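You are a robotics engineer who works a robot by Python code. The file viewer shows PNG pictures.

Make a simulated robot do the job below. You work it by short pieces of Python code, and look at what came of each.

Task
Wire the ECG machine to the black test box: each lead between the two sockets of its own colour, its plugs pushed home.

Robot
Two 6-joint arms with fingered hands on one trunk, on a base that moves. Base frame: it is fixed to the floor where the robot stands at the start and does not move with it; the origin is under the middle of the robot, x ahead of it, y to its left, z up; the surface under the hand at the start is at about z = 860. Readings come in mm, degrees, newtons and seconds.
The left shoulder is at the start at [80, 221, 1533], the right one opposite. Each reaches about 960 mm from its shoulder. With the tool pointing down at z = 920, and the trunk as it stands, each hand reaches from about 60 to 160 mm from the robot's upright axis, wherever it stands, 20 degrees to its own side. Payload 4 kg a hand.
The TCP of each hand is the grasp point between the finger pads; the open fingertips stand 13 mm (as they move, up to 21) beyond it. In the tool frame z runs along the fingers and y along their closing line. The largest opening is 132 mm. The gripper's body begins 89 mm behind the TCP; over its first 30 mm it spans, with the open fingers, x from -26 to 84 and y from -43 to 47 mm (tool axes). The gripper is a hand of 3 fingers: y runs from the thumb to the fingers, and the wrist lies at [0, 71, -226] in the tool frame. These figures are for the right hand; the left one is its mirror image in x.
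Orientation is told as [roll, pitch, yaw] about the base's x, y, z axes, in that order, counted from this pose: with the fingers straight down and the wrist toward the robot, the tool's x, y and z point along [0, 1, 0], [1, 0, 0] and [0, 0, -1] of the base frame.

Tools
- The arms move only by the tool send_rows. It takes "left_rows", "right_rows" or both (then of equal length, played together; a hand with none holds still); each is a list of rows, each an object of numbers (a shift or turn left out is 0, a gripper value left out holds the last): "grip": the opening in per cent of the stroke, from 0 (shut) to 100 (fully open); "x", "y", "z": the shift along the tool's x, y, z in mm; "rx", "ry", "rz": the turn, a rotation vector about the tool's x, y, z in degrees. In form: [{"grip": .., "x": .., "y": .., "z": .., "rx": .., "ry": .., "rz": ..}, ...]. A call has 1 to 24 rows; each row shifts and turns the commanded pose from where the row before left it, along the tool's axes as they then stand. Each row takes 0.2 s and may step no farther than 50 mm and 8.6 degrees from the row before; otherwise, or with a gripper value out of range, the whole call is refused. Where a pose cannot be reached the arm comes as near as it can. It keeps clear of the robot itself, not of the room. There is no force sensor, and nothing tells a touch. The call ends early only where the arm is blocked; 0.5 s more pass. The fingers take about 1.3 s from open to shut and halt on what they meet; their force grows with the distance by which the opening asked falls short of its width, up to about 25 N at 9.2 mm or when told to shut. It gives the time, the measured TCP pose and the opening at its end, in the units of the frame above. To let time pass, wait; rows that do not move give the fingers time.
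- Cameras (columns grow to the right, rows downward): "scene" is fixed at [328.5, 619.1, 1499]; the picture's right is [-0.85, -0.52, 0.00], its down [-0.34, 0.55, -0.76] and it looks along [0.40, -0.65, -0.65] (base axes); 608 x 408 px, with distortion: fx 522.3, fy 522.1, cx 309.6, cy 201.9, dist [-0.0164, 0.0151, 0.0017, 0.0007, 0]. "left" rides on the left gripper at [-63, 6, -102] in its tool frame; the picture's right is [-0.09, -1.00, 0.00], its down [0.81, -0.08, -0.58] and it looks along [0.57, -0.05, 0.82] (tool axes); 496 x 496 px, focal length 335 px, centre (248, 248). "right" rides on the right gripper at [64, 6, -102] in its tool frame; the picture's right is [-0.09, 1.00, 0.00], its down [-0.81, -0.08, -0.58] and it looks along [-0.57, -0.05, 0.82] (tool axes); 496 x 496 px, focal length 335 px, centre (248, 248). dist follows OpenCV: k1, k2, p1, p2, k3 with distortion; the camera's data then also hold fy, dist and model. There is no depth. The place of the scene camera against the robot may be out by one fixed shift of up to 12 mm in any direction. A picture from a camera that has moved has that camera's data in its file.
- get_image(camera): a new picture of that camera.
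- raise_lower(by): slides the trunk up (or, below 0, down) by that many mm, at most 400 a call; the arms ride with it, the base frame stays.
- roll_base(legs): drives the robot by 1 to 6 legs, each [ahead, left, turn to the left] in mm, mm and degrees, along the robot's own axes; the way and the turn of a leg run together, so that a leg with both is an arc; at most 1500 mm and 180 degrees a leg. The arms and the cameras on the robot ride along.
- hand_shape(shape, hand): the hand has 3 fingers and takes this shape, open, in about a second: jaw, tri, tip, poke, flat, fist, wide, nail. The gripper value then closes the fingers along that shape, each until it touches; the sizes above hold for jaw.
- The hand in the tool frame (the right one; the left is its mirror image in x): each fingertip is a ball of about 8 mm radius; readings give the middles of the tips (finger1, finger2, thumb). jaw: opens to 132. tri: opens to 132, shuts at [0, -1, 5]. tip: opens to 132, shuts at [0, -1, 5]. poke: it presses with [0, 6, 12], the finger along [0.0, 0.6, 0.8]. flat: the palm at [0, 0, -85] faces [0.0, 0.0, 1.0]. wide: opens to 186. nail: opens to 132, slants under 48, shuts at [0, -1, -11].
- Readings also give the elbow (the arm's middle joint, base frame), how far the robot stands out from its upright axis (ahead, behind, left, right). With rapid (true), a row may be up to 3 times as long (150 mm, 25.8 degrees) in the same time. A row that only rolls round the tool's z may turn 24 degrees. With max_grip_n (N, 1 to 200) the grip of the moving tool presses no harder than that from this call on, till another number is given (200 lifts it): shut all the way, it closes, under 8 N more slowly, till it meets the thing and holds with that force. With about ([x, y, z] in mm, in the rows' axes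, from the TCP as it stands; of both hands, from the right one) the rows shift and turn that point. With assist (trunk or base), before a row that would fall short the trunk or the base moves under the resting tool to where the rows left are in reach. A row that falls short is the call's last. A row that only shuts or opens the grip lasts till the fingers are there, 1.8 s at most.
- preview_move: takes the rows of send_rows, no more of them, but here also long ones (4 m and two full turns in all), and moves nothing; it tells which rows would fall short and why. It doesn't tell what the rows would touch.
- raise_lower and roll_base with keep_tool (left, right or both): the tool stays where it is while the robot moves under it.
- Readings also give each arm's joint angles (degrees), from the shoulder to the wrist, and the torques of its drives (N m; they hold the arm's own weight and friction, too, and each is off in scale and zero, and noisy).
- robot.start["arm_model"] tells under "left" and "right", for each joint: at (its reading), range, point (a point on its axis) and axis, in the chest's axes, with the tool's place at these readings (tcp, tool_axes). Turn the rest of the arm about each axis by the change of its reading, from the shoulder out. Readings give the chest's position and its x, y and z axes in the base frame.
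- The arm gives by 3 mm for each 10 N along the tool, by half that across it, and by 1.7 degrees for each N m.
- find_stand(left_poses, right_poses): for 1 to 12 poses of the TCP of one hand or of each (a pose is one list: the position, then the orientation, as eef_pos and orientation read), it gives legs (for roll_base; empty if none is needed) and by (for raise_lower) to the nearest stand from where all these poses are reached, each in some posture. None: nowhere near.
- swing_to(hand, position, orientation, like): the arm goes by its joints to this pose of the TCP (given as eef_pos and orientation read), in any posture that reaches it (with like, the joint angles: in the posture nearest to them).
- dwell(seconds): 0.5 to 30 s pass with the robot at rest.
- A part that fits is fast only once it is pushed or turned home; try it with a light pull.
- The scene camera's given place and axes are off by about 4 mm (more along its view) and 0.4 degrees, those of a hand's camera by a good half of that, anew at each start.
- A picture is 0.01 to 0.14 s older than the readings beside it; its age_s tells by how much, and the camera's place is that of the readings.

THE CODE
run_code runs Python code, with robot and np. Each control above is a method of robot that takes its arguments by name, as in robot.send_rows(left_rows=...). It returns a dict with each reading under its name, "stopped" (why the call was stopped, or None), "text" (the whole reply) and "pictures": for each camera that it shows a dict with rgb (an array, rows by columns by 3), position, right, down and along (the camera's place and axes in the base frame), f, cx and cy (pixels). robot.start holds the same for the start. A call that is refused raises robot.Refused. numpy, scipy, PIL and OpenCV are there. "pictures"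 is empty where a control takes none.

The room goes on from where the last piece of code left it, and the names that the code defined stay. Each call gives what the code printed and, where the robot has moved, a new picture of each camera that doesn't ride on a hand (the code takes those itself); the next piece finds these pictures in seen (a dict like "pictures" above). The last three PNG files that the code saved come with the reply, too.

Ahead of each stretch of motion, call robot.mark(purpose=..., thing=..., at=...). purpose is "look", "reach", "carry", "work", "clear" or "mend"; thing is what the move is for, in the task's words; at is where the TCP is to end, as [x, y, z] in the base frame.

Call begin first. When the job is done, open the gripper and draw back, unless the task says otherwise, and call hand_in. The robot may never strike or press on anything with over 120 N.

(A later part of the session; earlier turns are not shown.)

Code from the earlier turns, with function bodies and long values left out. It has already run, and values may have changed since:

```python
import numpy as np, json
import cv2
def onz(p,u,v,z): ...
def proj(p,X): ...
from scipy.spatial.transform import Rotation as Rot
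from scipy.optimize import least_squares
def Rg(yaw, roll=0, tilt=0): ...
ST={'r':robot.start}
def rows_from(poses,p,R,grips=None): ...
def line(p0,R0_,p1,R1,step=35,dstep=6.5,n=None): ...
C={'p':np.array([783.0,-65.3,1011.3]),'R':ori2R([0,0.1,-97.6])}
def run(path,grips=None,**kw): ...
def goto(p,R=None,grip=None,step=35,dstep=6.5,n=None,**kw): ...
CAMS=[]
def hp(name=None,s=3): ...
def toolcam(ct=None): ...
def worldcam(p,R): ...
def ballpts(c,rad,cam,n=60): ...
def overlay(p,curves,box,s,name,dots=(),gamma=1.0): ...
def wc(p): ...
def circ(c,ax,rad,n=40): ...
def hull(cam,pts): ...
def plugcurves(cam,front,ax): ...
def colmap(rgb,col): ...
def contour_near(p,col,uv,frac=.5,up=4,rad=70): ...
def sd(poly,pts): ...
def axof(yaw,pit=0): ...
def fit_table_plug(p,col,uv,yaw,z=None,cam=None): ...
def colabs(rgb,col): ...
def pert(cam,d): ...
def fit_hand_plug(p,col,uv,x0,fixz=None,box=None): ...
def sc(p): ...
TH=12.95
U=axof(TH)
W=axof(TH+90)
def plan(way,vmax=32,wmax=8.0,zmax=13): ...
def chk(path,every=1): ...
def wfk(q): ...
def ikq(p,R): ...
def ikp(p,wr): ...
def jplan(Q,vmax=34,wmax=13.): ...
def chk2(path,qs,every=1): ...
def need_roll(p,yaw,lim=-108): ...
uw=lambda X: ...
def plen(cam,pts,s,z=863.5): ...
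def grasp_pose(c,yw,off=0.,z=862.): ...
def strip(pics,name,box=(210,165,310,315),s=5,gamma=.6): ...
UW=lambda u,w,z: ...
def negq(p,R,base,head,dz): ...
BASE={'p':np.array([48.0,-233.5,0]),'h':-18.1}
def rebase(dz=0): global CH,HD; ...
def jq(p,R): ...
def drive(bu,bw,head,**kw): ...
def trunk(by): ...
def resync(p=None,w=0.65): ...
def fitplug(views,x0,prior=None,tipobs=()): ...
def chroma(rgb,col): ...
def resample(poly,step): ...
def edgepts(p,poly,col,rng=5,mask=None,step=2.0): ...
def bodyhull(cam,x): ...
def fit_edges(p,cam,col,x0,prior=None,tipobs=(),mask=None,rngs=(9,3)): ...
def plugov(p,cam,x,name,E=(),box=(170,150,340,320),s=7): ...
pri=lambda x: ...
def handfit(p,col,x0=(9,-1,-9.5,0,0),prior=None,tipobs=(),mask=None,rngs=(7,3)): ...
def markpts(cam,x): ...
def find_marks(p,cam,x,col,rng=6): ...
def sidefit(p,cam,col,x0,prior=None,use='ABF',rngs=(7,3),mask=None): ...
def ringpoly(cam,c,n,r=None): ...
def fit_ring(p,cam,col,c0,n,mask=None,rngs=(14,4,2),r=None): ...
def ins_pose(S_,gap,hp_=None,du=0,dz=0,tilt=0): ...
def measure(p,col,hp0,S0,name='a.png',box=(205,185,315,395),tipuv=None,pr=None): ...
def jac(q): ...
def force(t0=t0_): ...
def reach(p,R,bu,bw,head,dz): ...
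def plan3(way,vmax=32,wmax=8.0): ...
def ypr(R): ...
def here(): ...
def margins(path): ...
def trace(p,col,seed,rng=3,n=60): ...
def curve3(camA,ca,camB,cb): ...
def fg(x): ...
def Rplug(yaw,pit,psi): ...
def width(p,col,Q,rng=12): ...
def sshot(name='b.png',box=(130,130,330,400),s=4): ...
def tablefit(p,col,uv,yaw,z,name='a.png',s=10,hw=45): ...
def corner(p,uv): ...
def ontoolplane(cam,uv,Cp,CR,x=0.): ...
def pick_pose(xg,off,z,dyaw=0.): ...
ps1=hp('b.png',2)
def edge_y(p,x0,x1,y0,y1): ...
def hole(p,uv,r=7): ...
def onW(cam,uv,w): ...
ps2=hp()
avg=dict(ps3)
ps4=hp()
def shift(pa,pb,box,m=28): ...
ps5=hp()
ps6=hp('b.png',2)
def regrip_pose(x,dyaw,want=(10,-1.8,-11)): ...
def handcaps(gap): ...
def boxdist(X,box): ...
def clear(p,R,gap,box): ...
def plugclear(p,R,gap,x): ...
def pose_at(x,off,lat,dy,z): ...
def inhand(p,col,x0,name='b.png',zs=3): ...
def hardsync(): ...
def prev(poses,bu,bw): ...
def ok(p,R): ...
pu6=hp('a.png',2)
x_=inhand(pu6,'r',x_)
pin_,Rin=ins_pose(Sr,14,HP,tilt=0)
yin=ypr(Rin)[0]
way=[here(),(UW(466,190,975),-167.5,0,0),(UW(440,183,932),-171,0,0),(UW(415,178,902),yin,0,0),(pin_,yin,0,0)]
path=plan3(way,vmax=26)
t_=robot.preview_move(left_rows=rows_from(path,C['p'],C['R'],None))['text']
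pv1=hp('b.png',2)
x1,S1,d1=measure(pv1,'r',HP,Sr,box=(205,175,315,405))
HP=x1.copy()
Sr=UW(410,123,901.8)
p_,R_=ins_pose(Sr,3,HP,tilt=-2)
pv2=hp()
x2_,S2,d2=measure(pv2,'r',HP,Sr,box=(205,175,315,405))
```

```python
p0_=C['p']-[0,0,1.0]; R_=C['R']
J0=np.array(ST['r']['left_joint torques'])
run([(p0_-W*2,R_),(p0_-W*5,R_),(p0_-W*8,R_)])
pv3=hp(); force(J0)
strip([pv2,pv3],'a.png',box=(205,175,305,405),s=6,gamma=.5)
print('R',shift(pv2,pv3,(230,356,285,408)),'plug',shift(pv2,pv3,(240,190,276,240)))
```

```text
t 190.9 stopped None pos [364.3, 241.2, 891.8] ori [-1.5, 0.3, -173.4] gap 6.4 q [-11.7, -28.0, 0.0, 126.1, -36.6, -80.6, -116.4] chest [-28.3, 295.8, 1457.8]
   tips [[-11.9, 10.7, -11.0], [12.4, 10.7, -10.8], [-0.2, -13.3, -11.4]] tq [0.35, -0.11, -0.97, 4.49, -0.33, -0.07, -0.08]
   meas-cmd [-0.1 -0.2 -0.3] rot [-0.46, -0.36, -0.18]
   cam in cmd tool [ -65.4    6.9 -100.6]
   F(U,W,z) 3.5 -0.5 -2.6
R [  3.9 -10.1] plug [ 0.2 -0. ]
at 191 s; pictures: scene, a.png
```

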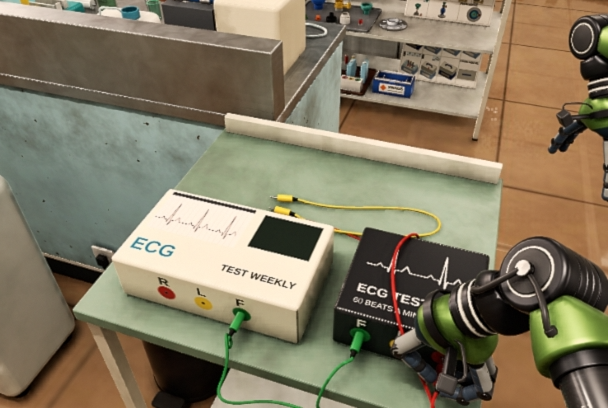

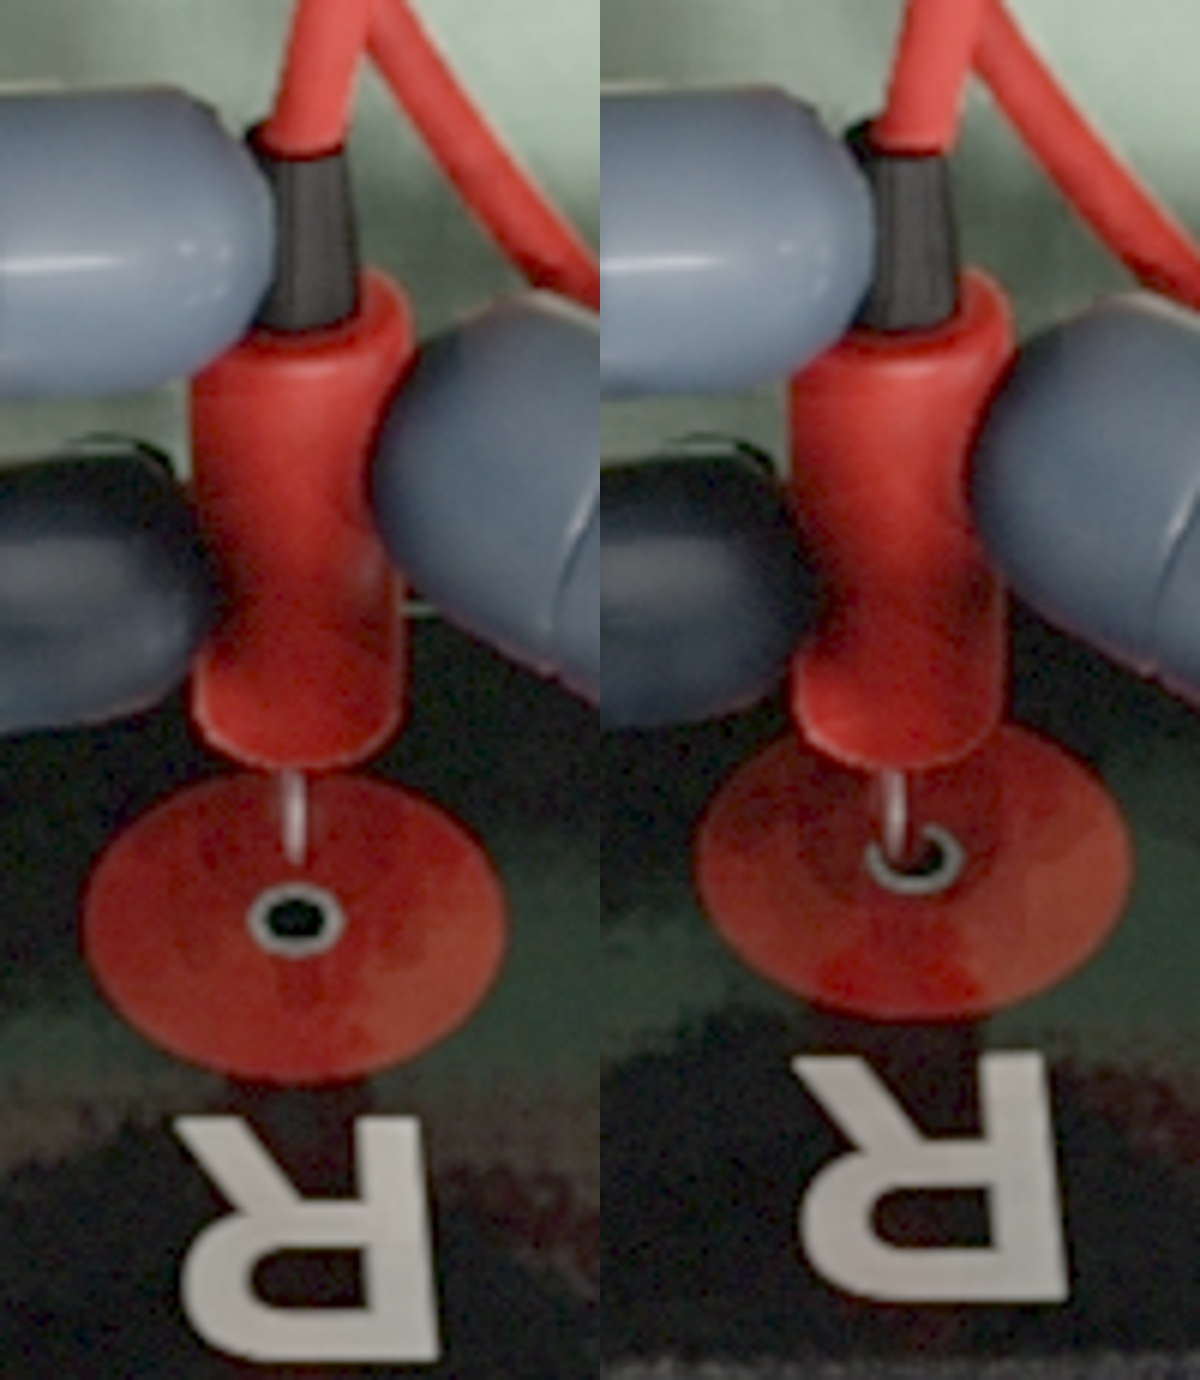

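```python
def relmove(pa,pb,Wf,ztop,Urng,ztab=861.5):
    """translation of the hand between two pictures, from corners on the box's face and top"""
    ca=wc(pa); ga,gb=[cv2.cvtColor(q['rgb'],cv2.COLOR_RGB2GRAY) for q in (pa,pb)]
    m=np.zeros_like(ga); m[315:490,120:400]=255
    f=cv2.goodFeaturesToTrack(ga,80,.02,5,mask=m); dcmd=pb['C'][0]-pa['C'][0]
    X=[]
    for q in f[:,0]:
        x=onW(ca,q,Wf)
        if x[2]>ztop-6: x=onz(ca,*q,ztop)
        X.append(x)
    X=np.array(X); keep=(X@U>Urng[0])&(X@U<Urng[1])&(np.abs(X@W-Wf+4)>3.9)|(np.abs(X@W-Wf)<.01); f=f[keep]; X=X[keep]
    g0=proj(wc(pb),X).astype(np.float32)[:,None]
    g,st,er=cv2.calcOpticalFlowPyrLK(ga,gb,f,g0.copy(),winSize=(13,13),maxLevel=1,flags=cv2.OPTFLOW_USE_INITIAL_FLOW)
    k=(st[:,0]==1)&(np.linalg.norm(g-g0,axis=2)[:,0]<9)&(np.linalg.norm(g-f,axis=2)[:,0]>1.5)
    def res(x):
        cam=worldcam(pb['C'][0]+x[:3],Rot.from_rotvec(np.radians(x[3:])).as_matrix()@pb['C'][1]); return np.r_[(proj(cam,X[k])-g[k,0]).ravel(),x[3:]/.1*.3]
    s=least_squares(res,np.zeros(6),loss='cauchy',f_scale=.25); d=dcmd+s.x[:3]
    print('cmd',uw(dcmd),round(dcmd[2],1),'real',uw(d),round(d[2],1),'rot',s.x[3:].round(2).tolist(),'n',k.sum(),'res',round(np.median(abs(s.fun)),2)); return d
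relmove(pv1,pv2,122.5,939,(370,555)); relmove(pv2,pv3,122.5,939,(370,555))
relmove(ps1,ps2,122.5,939,(370,555)); relmove(ps2,avg,122.5,939,(370,555)); relmove(avg,ps4,122.5,939,(370,555)); relmove(ps4,ps5,122.5,939,(370,555));relmove(ps5,ps6,122.5,939,(370,555))
x3_,S3,d3=measure(pv3,'r',x2_,Sr,box=(205,175,315,405))
```

```text
cmd (1.1, -10.0) 0.5 real (1.4, -10.0) 0.1 rot [-0.14, 0.07, -0.04] n 61 res 0.34
cmd (-0.0, -8.0) -1.0 real (-1.3, -6.5) -0.8 rot [-0.17, -0.05, -0.01] n 66 res 0.16
cmd (2.7, -10.2) 4.3 real (2.1, -9.7) 3.8 rot [-0.37, -0.37, 0.95] n 47 res 0.2
cmd (-0.2, -7.5) 0.2 real (-0.4, -6.3) -0.8 rot [-0.26, -0.16, 0.06] n 65 res 0.1
cmd (0.7, -4.0) -1.5 real (1.1, -3.5) -0.8 rot [-0.01, -0.11, 0.17] n 66 res 0.12
cmd (-0.0, -5.0) 0.0 real (0.3, -4.9) -0.4 rot [-0.21, -0.19, 0.03] n 55 res 0.18
cmd (0.0, 8.0) -0.7 real (-0.5, 6.1) -0.4 rot [0.07, 0.2, -0.24] n 56 res 0.19
plug [ 7.  -1.5 -8.6 -5.1 -3.1] [ 0. -0.] ring [ 30.8  -5.1 -11.9] 0.05 37 world (410.9, 122.1) 902.9 
 hole-tip: dU 1.6 dW 3.8 dz 2.0
at 191 s; pictures: a.png
```

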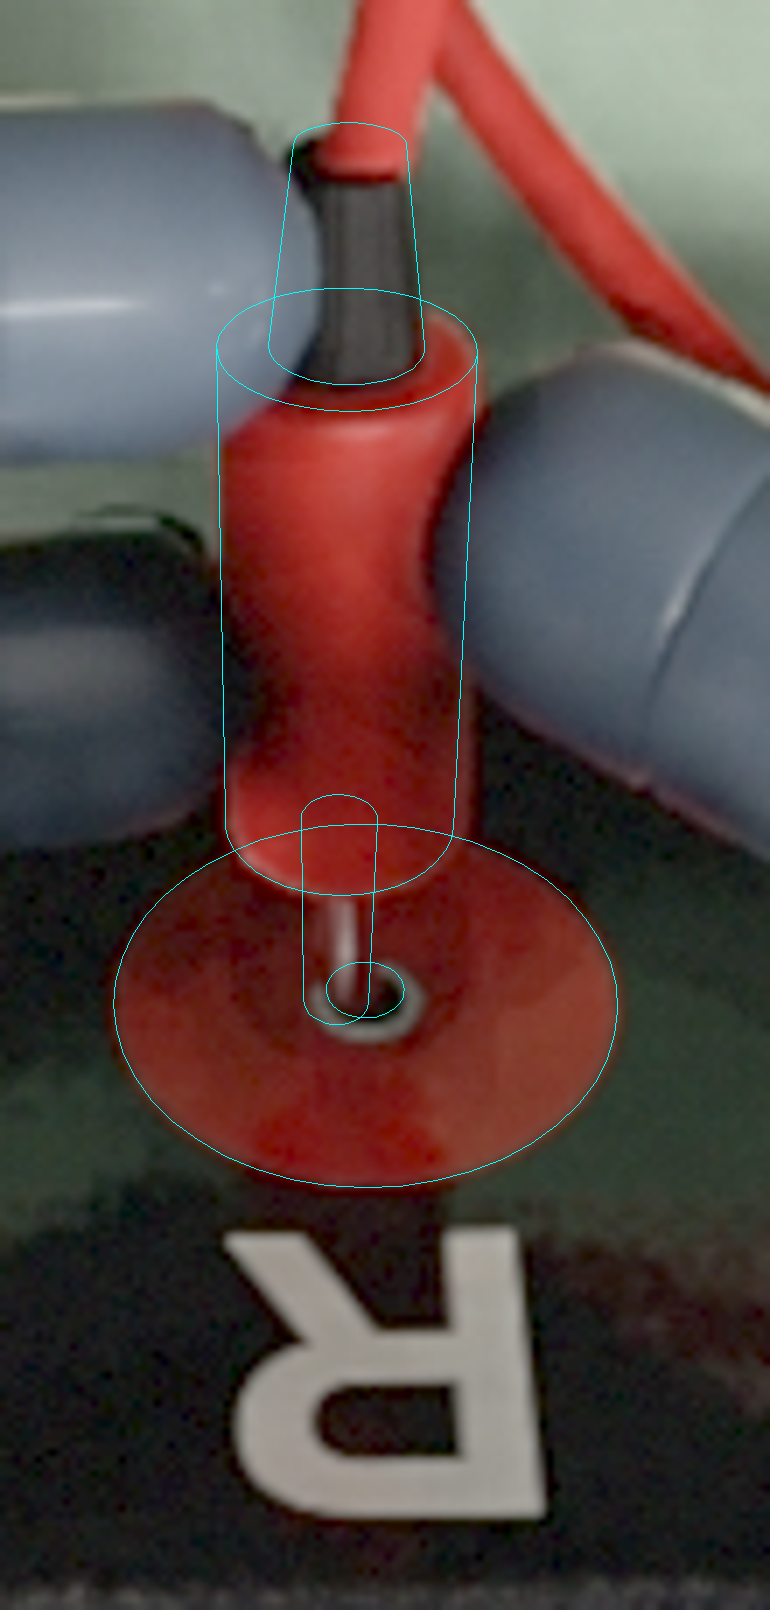

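```python
p0_=C['p']+U*1.2; R_=C['R']
run([(p0_+W*.5,R_),(p0_-W*1.5,R_),(p0_-W*4.5,R_)])
pv4=hp(); force(J0); relmove(pv3,pv4,122.5,939,(370,555))
strip([pv3,pv4],'a.png',box=(205,175,305,405),s=6,gamma=.5)
print('plug',shift(pv3,pv4,(240,190,276,240)))
```

```text
t 191.7 stopped None pos [367.2, 238.4, 892.9] ori [-1.4, 0.3, -173.2] gap 6.4 q [-11.8, -27.3, 0.0, 125.6, -36.6, -80.9, -116.6] chest [-28.5, 296.4, 1457.8]
   tips [[-11.9, 10.7, -11.0], [11.4, 10.9, -9.6], [-0.2, -13.3, -11.4]] tq [-0.51, 2.47, -1.06, 5.37, -0.1, 0.41, 0.14]
   meas-cmd [0.7 1.1 0.8] rot [-0.56, -0.37, 0.02]
   cam in cmd tool [ -65.9    5.8 -102.4]
   F(U,W,z) 3.2 -4.9 -2.1
cmd (1.2, -4.5) 0.0 real (1.5, -3.6) -0.2 rot [0.02, 0.01, 0.05] n 72 res 0.16
plug [ 0.1 -0.8]
at 192 s; pictures: scene, a.png
```

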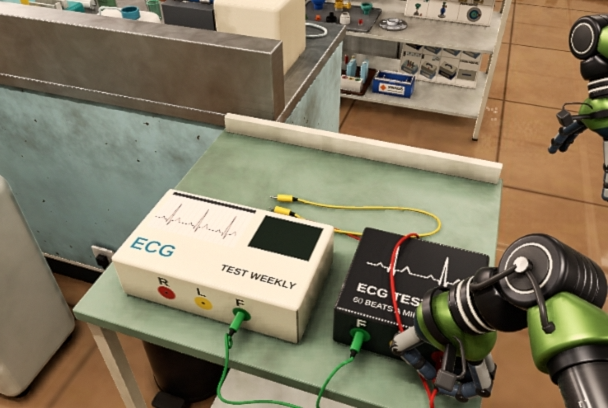

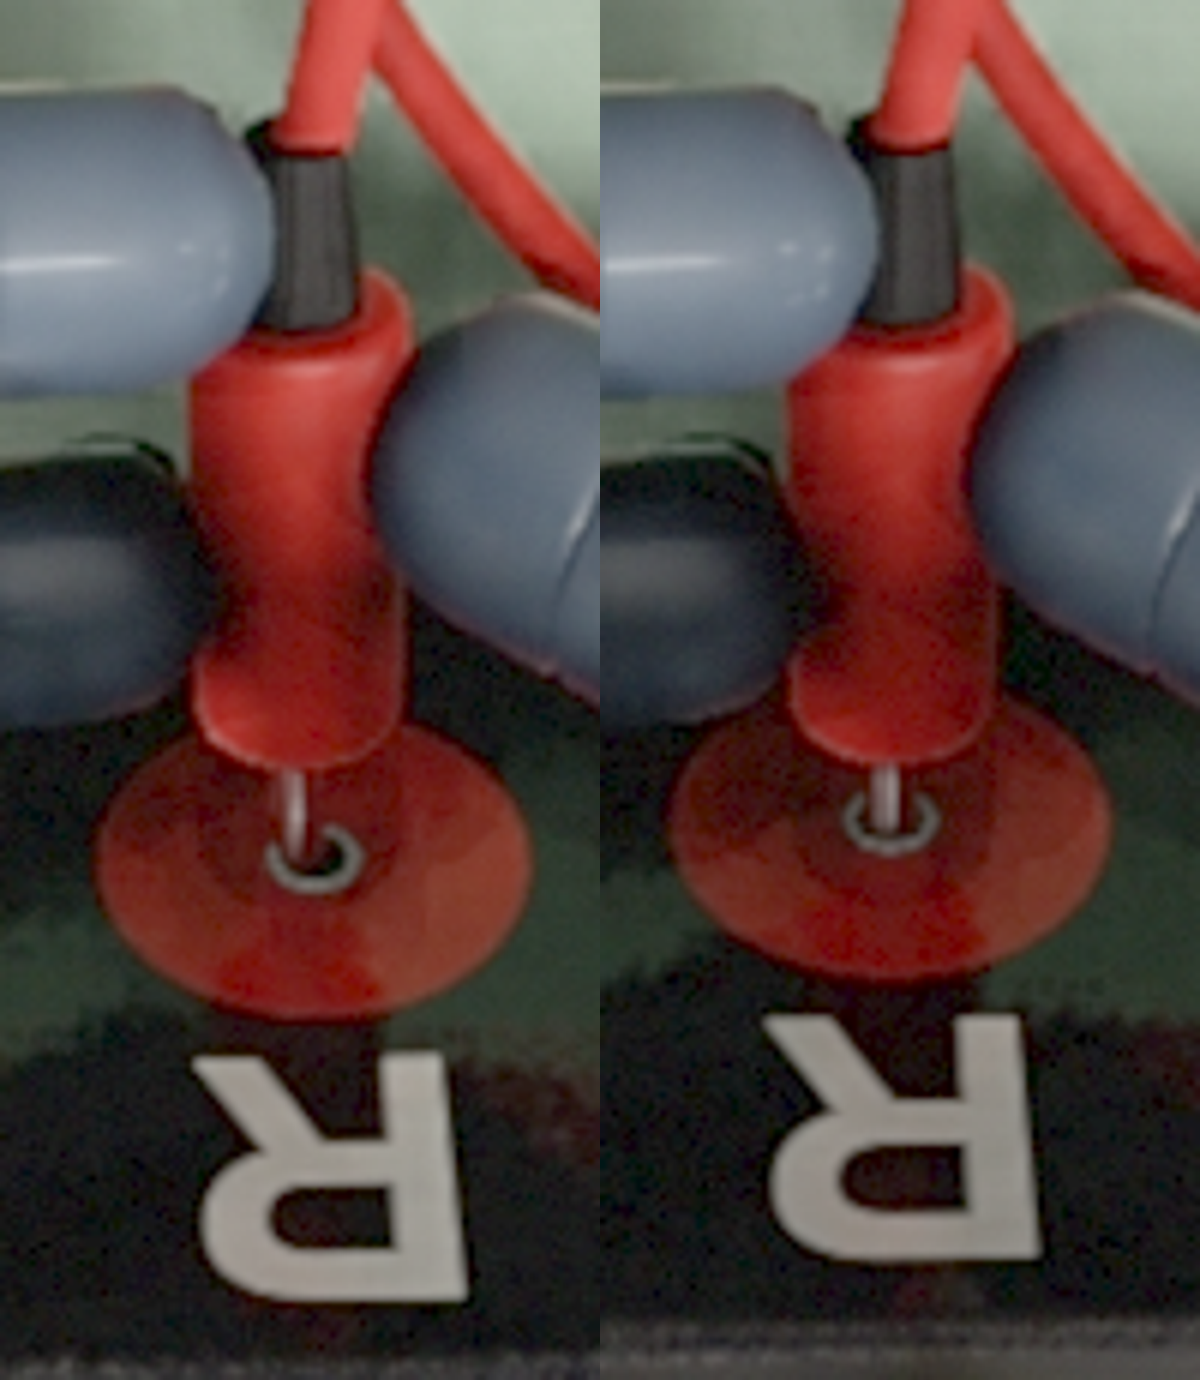

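```python
def feed_and_shift(adv,xh,defl,want=(18,-3.7,-11.8),yaw=-12,grip=14):
    p0_,R_=C['p'].copy(),C['R']; p1_=p0_-W*adv
    X=p1_+W*defl+R_@np.array(xh[:3]); Rn=Rg(TH-180+yaw); pn=X-Rn@np.array(want,float)
    path=[(p0_-W*adv*.5,R_),(p1_,R_),(p1_,R_),(p1_+W*defl*.6,R_),(p1_+W*defl,R_)]+line(p1_+W*defl,R_,pn,Rn,35,6.5,3)
    t_=robot.preview_move(left_rows=rows_from(path,C['p'],C['R'],None))['text']; assert 'fall short' not in t_,t_
    run(path,[0,0,0]+[grip]*(len(path)-3))
robot.mark(purpose='work',thing='red plug: press home in the test box red socket',at=[float(v) for v in C['p']])
feed_and_shift(5.5,[6.2,-1.5,-9.3],2.8)
pv5=hp('b.png',2)
x5_,S5_,d5_=measure(pv5,'r',np.array([18,-3.7,-11.8,-11,0]),Sr,box=(215,195,325,425))
```

```text
t 193.7 stopped None pos [366.6, 245.8, 890.2] ori [0.4, 0.4, -178.8] gap 19.3 q [-8.9, -30.5, 0.0, 127.1, -33.5, -73.3, -121.6] chest [-28.6, 296.0, 1457.8]
   tips [[-12.5, 17.0, -11.2], [12.3, 16.7, -11.1], [-0.7, -19.0, -12.1]] tq [0.25, -1.21, -0.3, 5.21, -0.21, 0.07, -0.11]
   meas-cmd [ 1.2 -0.5  0.9] rot [-0.39, -0.41, 0.25]
   cam in cmd tool [ -63.2    7.4 -101.7]
plug [ 14.7  -3.6 -12.5 -12.    0.6] [ 0. -0.] ring [ 33.6  -7.3 -12.8] 0.13 33 world (411.5, 123.8) 902.1 
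 hole-tip: dU -0.3 dW 8.8 dz 0.6
at 194 s; pictures: scene, b.png, a.png
```

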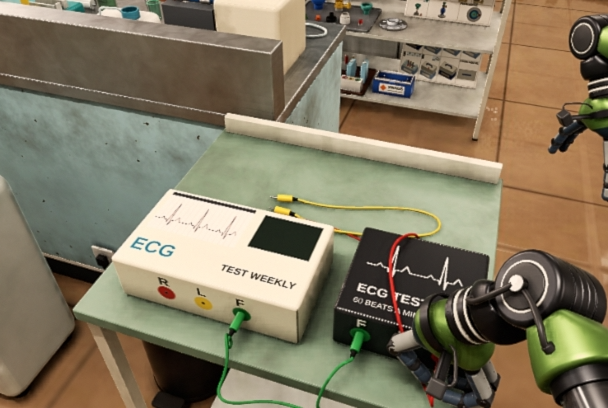

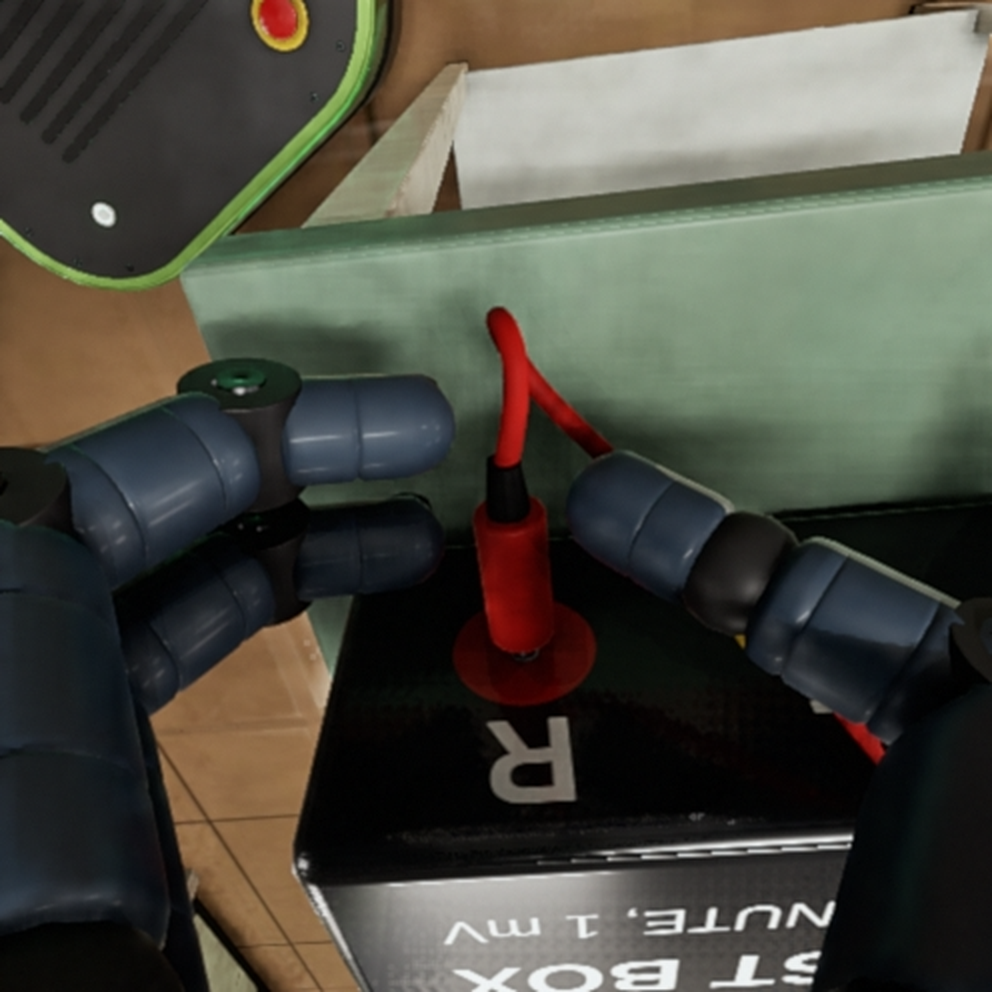

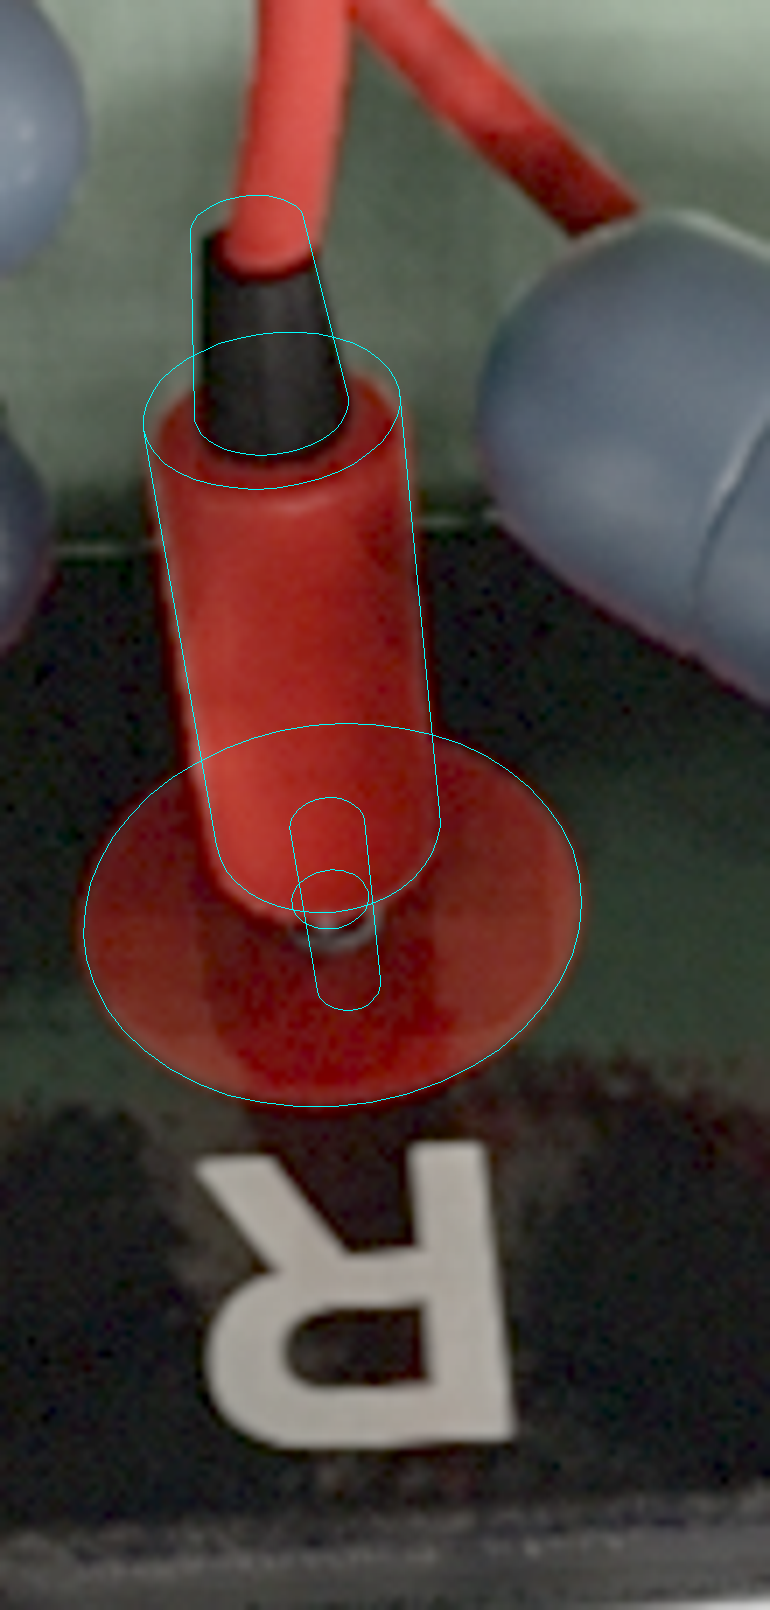

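```python
def press_home(x,want=(17.6,-3.6,None),push=(3,6,8.5,10.5,12,12),box=(205,185,315,415),J=None):
    w=[want[0],want[1],x[2] if want[2] is None else want[2]]
    p0_,R_=regrip_pose(x,0,w); print('adjust',uw(p0_-C['p']),(p0_-C['p'])[2])
    J=np.array(ST['r']['left_joint torques']); a=CAMS[-1]
    run([(p0_,R_),(p0_,R_)],[14,0],max_grip_n=25); b=hp()
    run([(p0_-W*d,R_) for d in push]); c=hp('b.png',2); force(J)
    strip([a,b,c],'a.png',box=box,s=4,gamma=.5); return J,b,c
J0,pv6,pv7=press_home(np.r_[15.2,x5_[1:]])
```

```text
adjust (0.5, 2.3) 0.0
t 195.1 stopped None pos [365.5, 249.6, 891.0] ori [0.4, 0.4, -178.8] gap 1.6 q [-8.3, -30.9, 0.0, 127.3, -33.3, -72.8, -122.0] chest [-28.5, 295.9, 1457.8]
   tips [[-12.2, 4.8, -12.1], [12.0, 9.9, -10.9], [-0.2, -8.3, -13.0]] tq [0.54, -3.32, -0.7, 5.54, -0.25, 0.13, -0.1]
   meas-cmd [0.1 0.9 1.7] rot [-0.39, -0.41, 0.25]
   cam in cmd tool [ -64.9    7.6 -102.6]
t 196.5 stopped None pos [366.3, 246.1, 889.2] ori [0.2, 0.2, -178.8] gap 0.3 q [-9.3, -29.7, 0.0, 126.4, -33.7, -74.1, -121.6] chest [-29.4, 300.4, 1458.2]
   tips [[-12.2, 4.8, -12.1], [11.9, 11.3, -10.1], [0.1, -5.7, -14.9]] tq [-2.66, 9.23, -0.9, 6.56, 1.46, 2.31, 0.95]
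   meas-cmd [-1.8  9.1 -0.1] rot [-0.2, -0.2, 0.25]
   cam in cmd tool [ -72.2    8.7 -100.7]
   F(U,W,z) 2.1 -20.3 -6.7
at 197 s; pictures: scene, b.png, a.png
```

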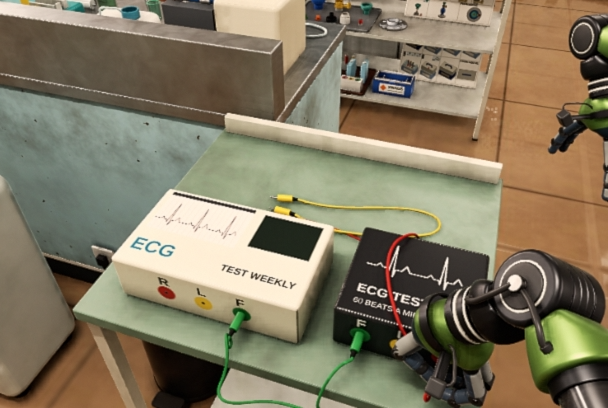

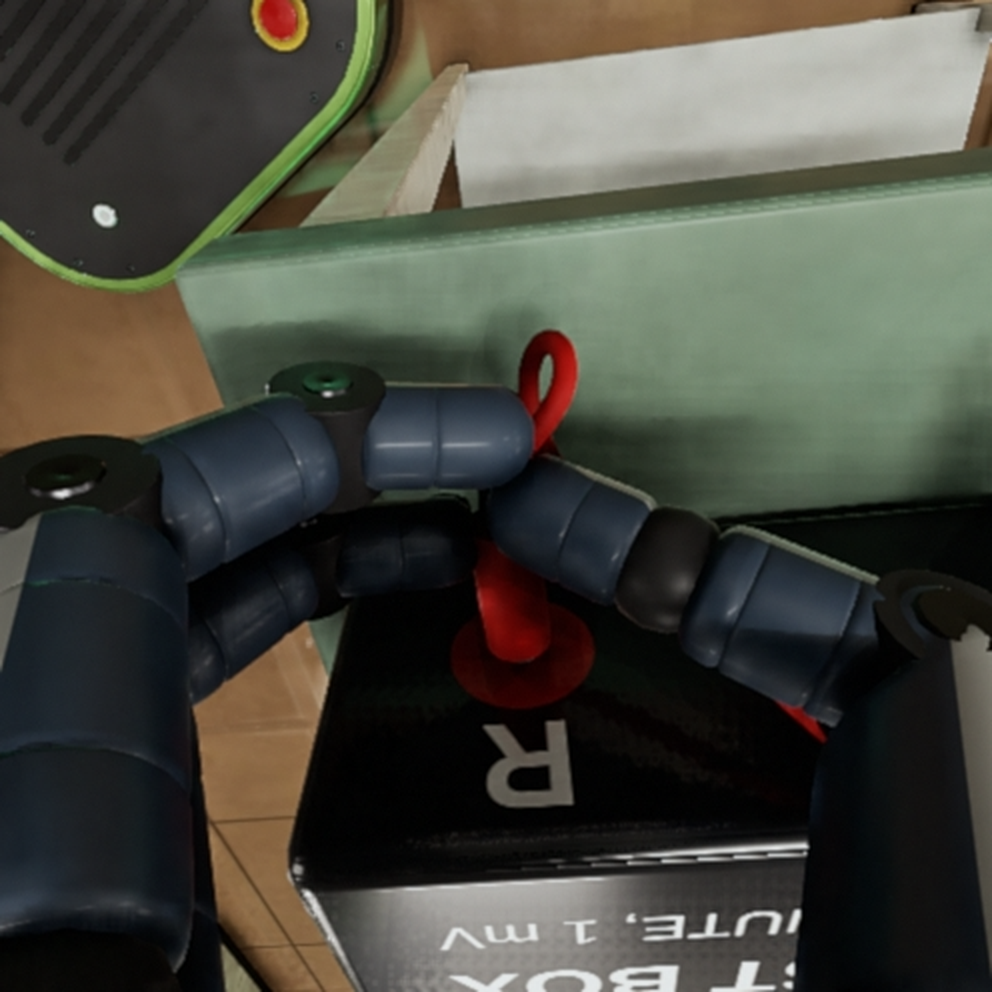

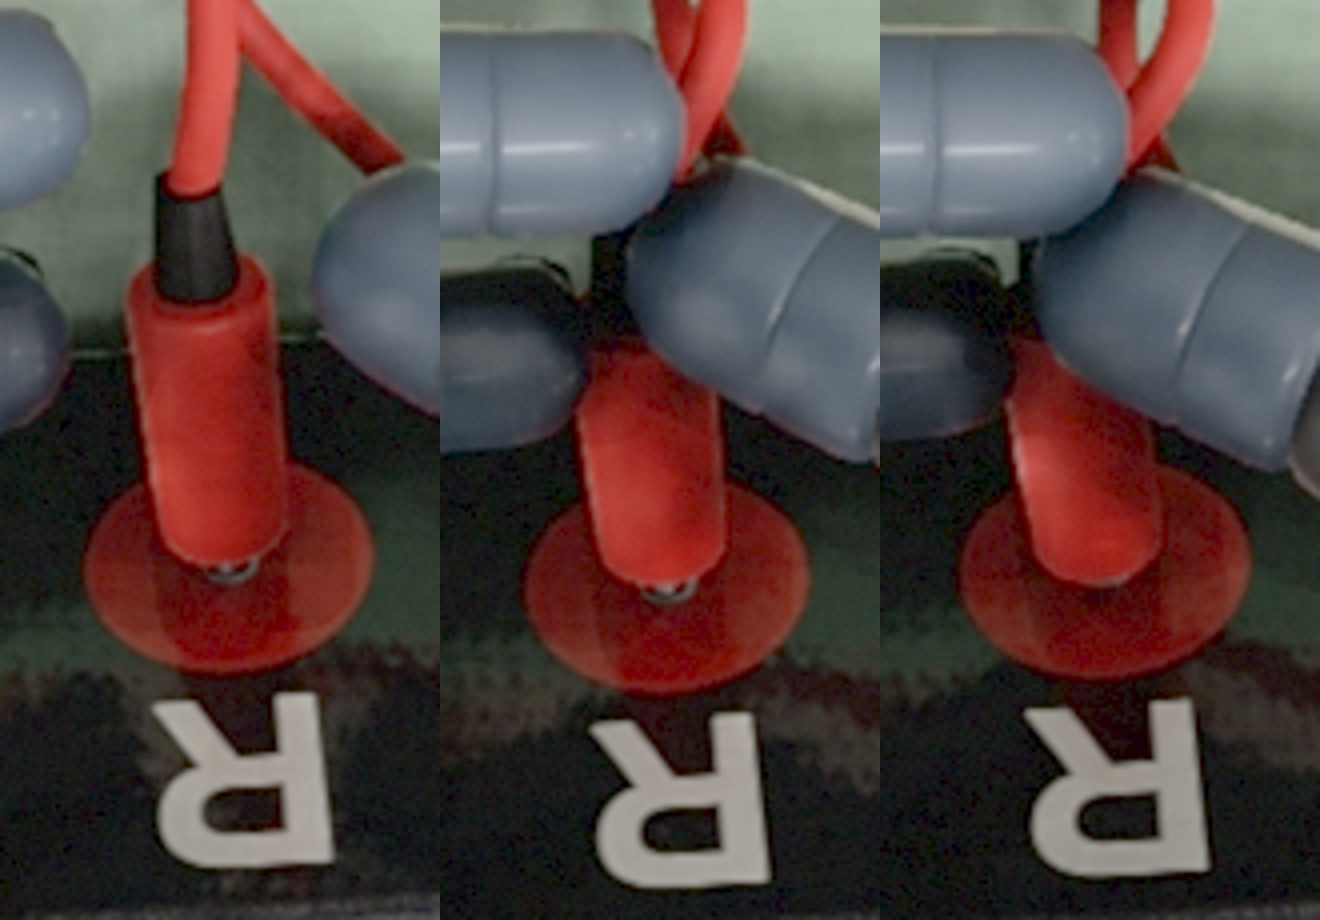

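```python
p0_=C['p'].copy(); R_=C['R']
run([(p0_-W*d+[0,0,.5],R_) for d in (2,4,4)])
pv8=hp('b.png',2); force(J0)
strip([pv6,pv7,pv8],'a.png',box=(205,185,315,415),s=4,gamma=.5)
```

```text
t 197.6 stopped None pos [369.3, 241.3, 891.0] ori [0.2, 0.3, -178.8] gap 0.1 q [-9.5, -29.0, 0.0, 126.2, -33.7, -74.6, -121.6] chest [-29.6, 300.0, 1458.2]
   tips [[-11.9, 6.3, -11.2], [12.1, 11.4, -8.9], [0.8, -5.9, -14.4]] tq [-2.96, 9.13, 0.04, 7.44, 1.6, 2.45, 1.1]
   meas-cmd [0.3 8.2 1.2] rot [-0.19, -0.3, 0.25]
   cam in cmd tool [ -71.9    7.4 -101. ]
   F(U,W,z) 0.2 -19.9 -3.7
at 198 s; pictures: scene, b.png, a.png
```

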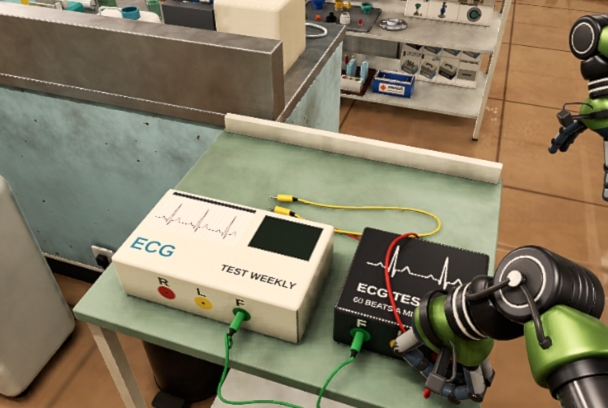

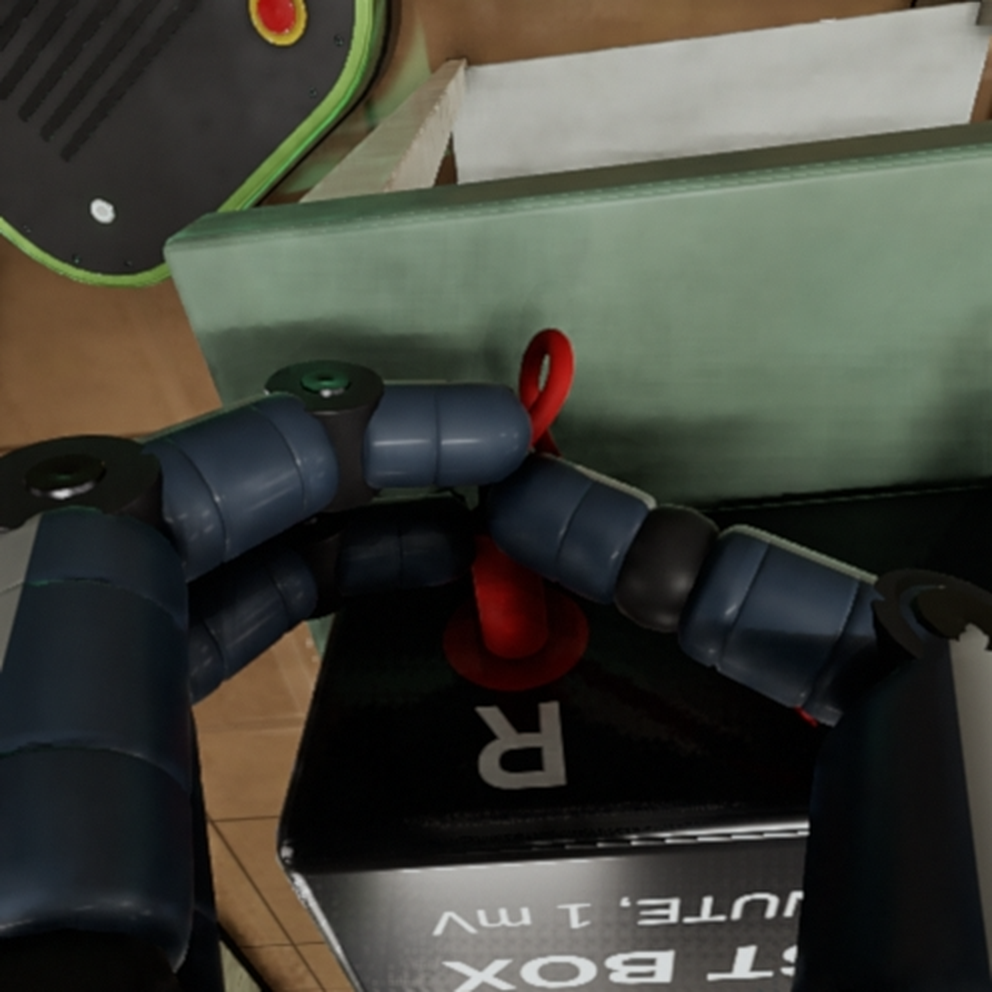

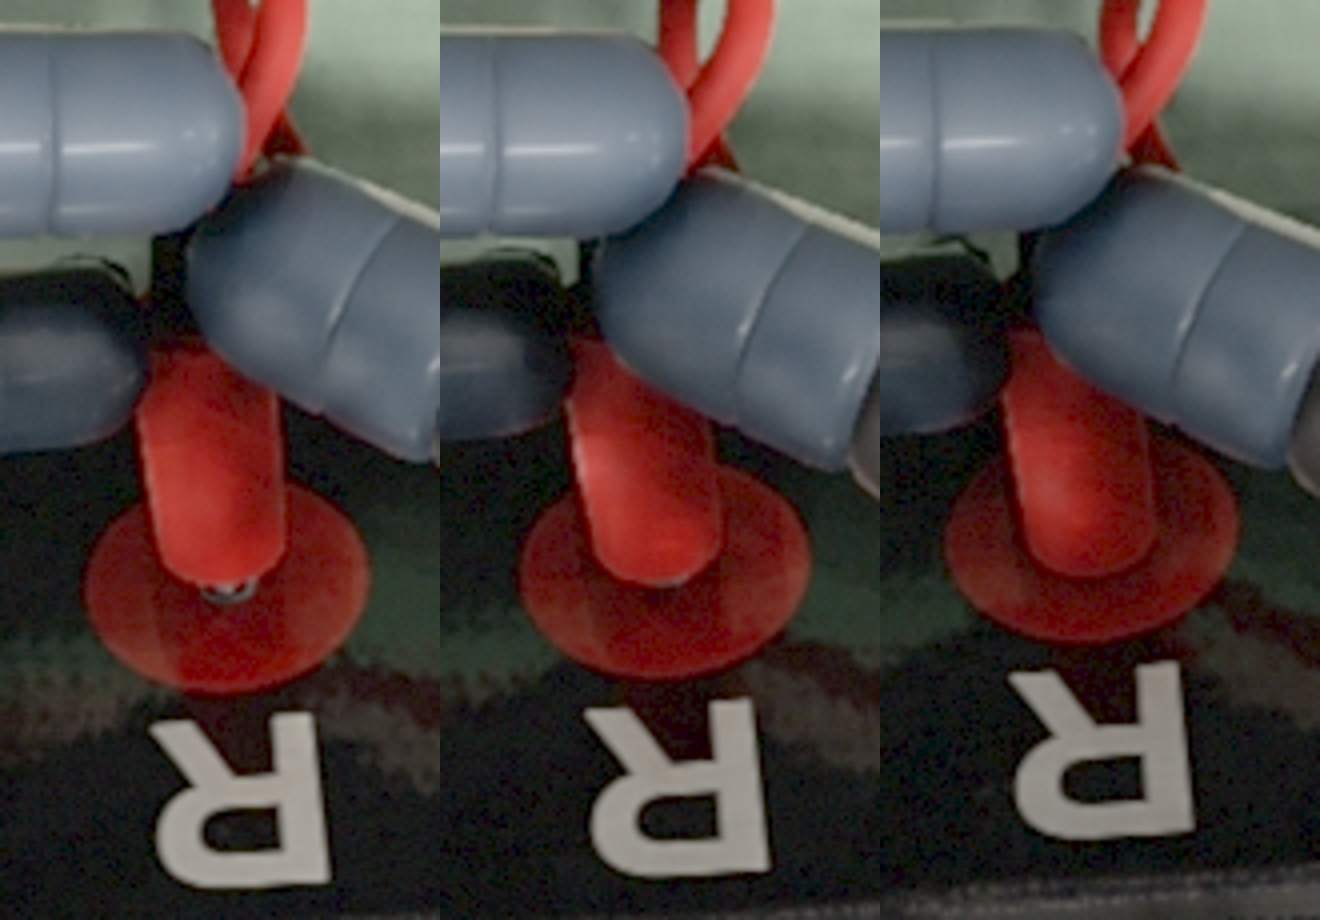

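```python
p0_=C['p'].copy(); R_=C['R']
robot.mark(purpose='work',thing='red plug: light pull to check it holds',at=[float(v) for v in p0_+W*11.5])
run([(p0_+W*d,R_) for d in (4,8,11.5)])
pv9=hp(); force(J0)
strip([pv8,pv9],'a.png',box=(205,185,315,415),s=4,gamma=.5); relmove(pv8,pv9,122.5,939,(370,555))
```

```text
t 198.5 stopped None pos [367.8, 240.8, 890.5] ori [0.5, 0.3, -179.0] gap 0.1 q [-8.7, -30.0, 0.0, 126.9, -33.4, -73.4, -121.9] chest [-28.0, 295.2, 1456.2]
   tips [[-11.9, 6.3, -11.2], [12.1, 11.4, -8.9], [-0.5, -6.7, -14.1]] tq [1.17, -4.38, -0.26, 5.63, -0.54, -0.27, -0.29]
   meas-cmd [ 1.4 -3.6  0.7] rot [-0.49, -0.31, 0.05]
   cam in cmd tool [ -62.2    5.5 -102.6]
   F(U,W,z) -1.6 6.4 4.3
cmd (-0.0, 11.5) 0.0 real (0.5, 9.6) -1.2 rot [0.01, 0.02, 0.01] n 15 res 3.64
at 199 s; pictures: scene, a.png
```

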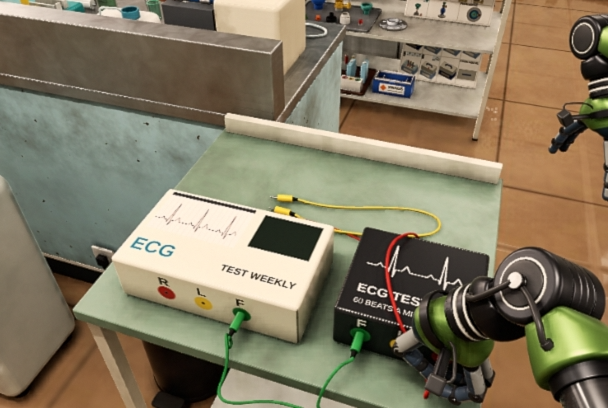

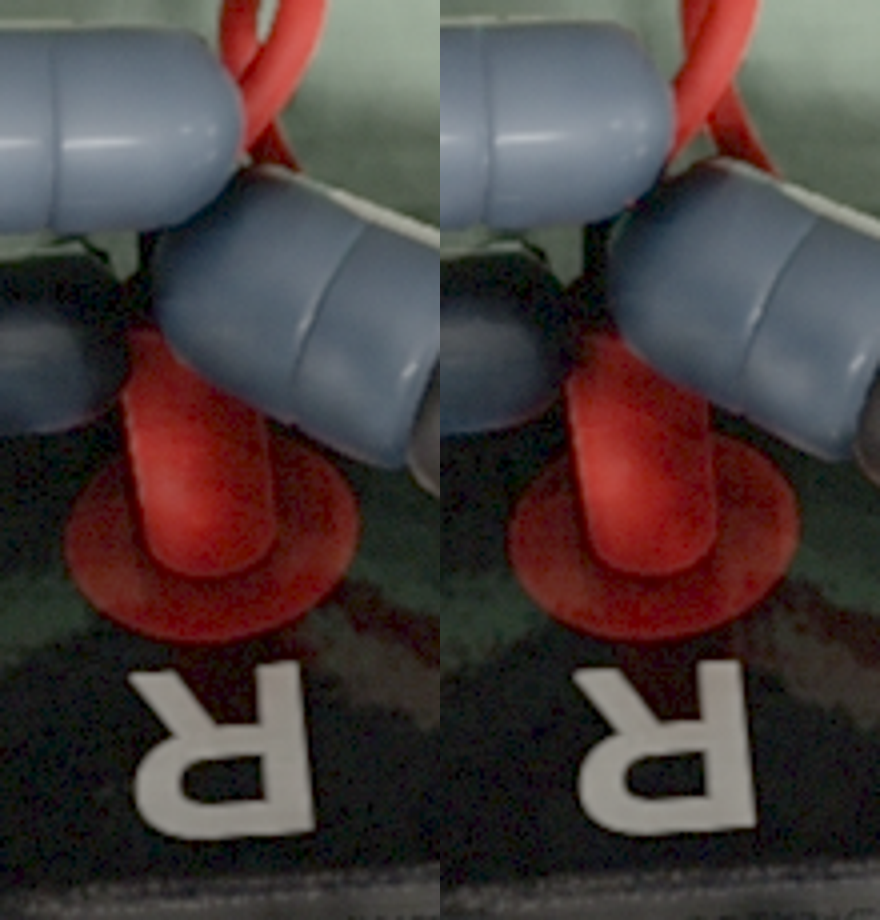

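```python
p0_,R_=C['p'].copy(),C['R']; h0=here()
robot.mark(purpose='clear',thing='red plug at the test box',at=[float(v) for v in p0_+[0,0,100]])
a=p0_-W*2
way=[(a,h0[1],0,0),(a+[0,0,35]+W*2,-177,0,0),(a+[0,0,95]+U*5+W*6,-172,0,0),(UW(520,168,1008),-160,0,0),(UW(640,178,1010),-148,0,0),(UW(765,185,1008),-135,0,0)]
path=plan3(way,vmax=36); print(len(path),margins(path))
t_=robot.preview_move(left_rows=rows_from(path,C['p'],C['R'],None))['text']; assert 'fall short' not in t_,t_
run([(a,R_),(a,R_),(a,R_)]+path[:4],[22]*7)
pw0=hp('a.png',2); path_rest=path[4:]
```

```text
15 [18.0, 14.0, 9.0, 6.0, 7.0, 9.0, 12.0, 16.0, 20.0, 21.0, 21.0, 22.0, 22.0, 23.0, 24.0]
t 200.4 stopped None pos [379.7, 253.2, 990.6] ori [0.3, 0.3, -170.0] gap 29.1 q [-6.0, -25.3, 0.0, 141.4, -34.4, -92.7, -127.7] chest [-28.4, 295.9, 1457.4]
   tips [[-11.8, 23.5, -11.2], [12.4, 22.4, -10.6], [0.0, -23.8, -12.0]] tq [-0.2, -0.43, -0.18, 5.41, -0.35, 0.01, 0.04]
   meas-cmd [ 1.2  0.1 -1.5] rot [-0.24, -0.35, -0.09]
   cam in cmd tool [ -64.3    5.2 -100.1]
at 200 s; pictures: scene, a.png
```

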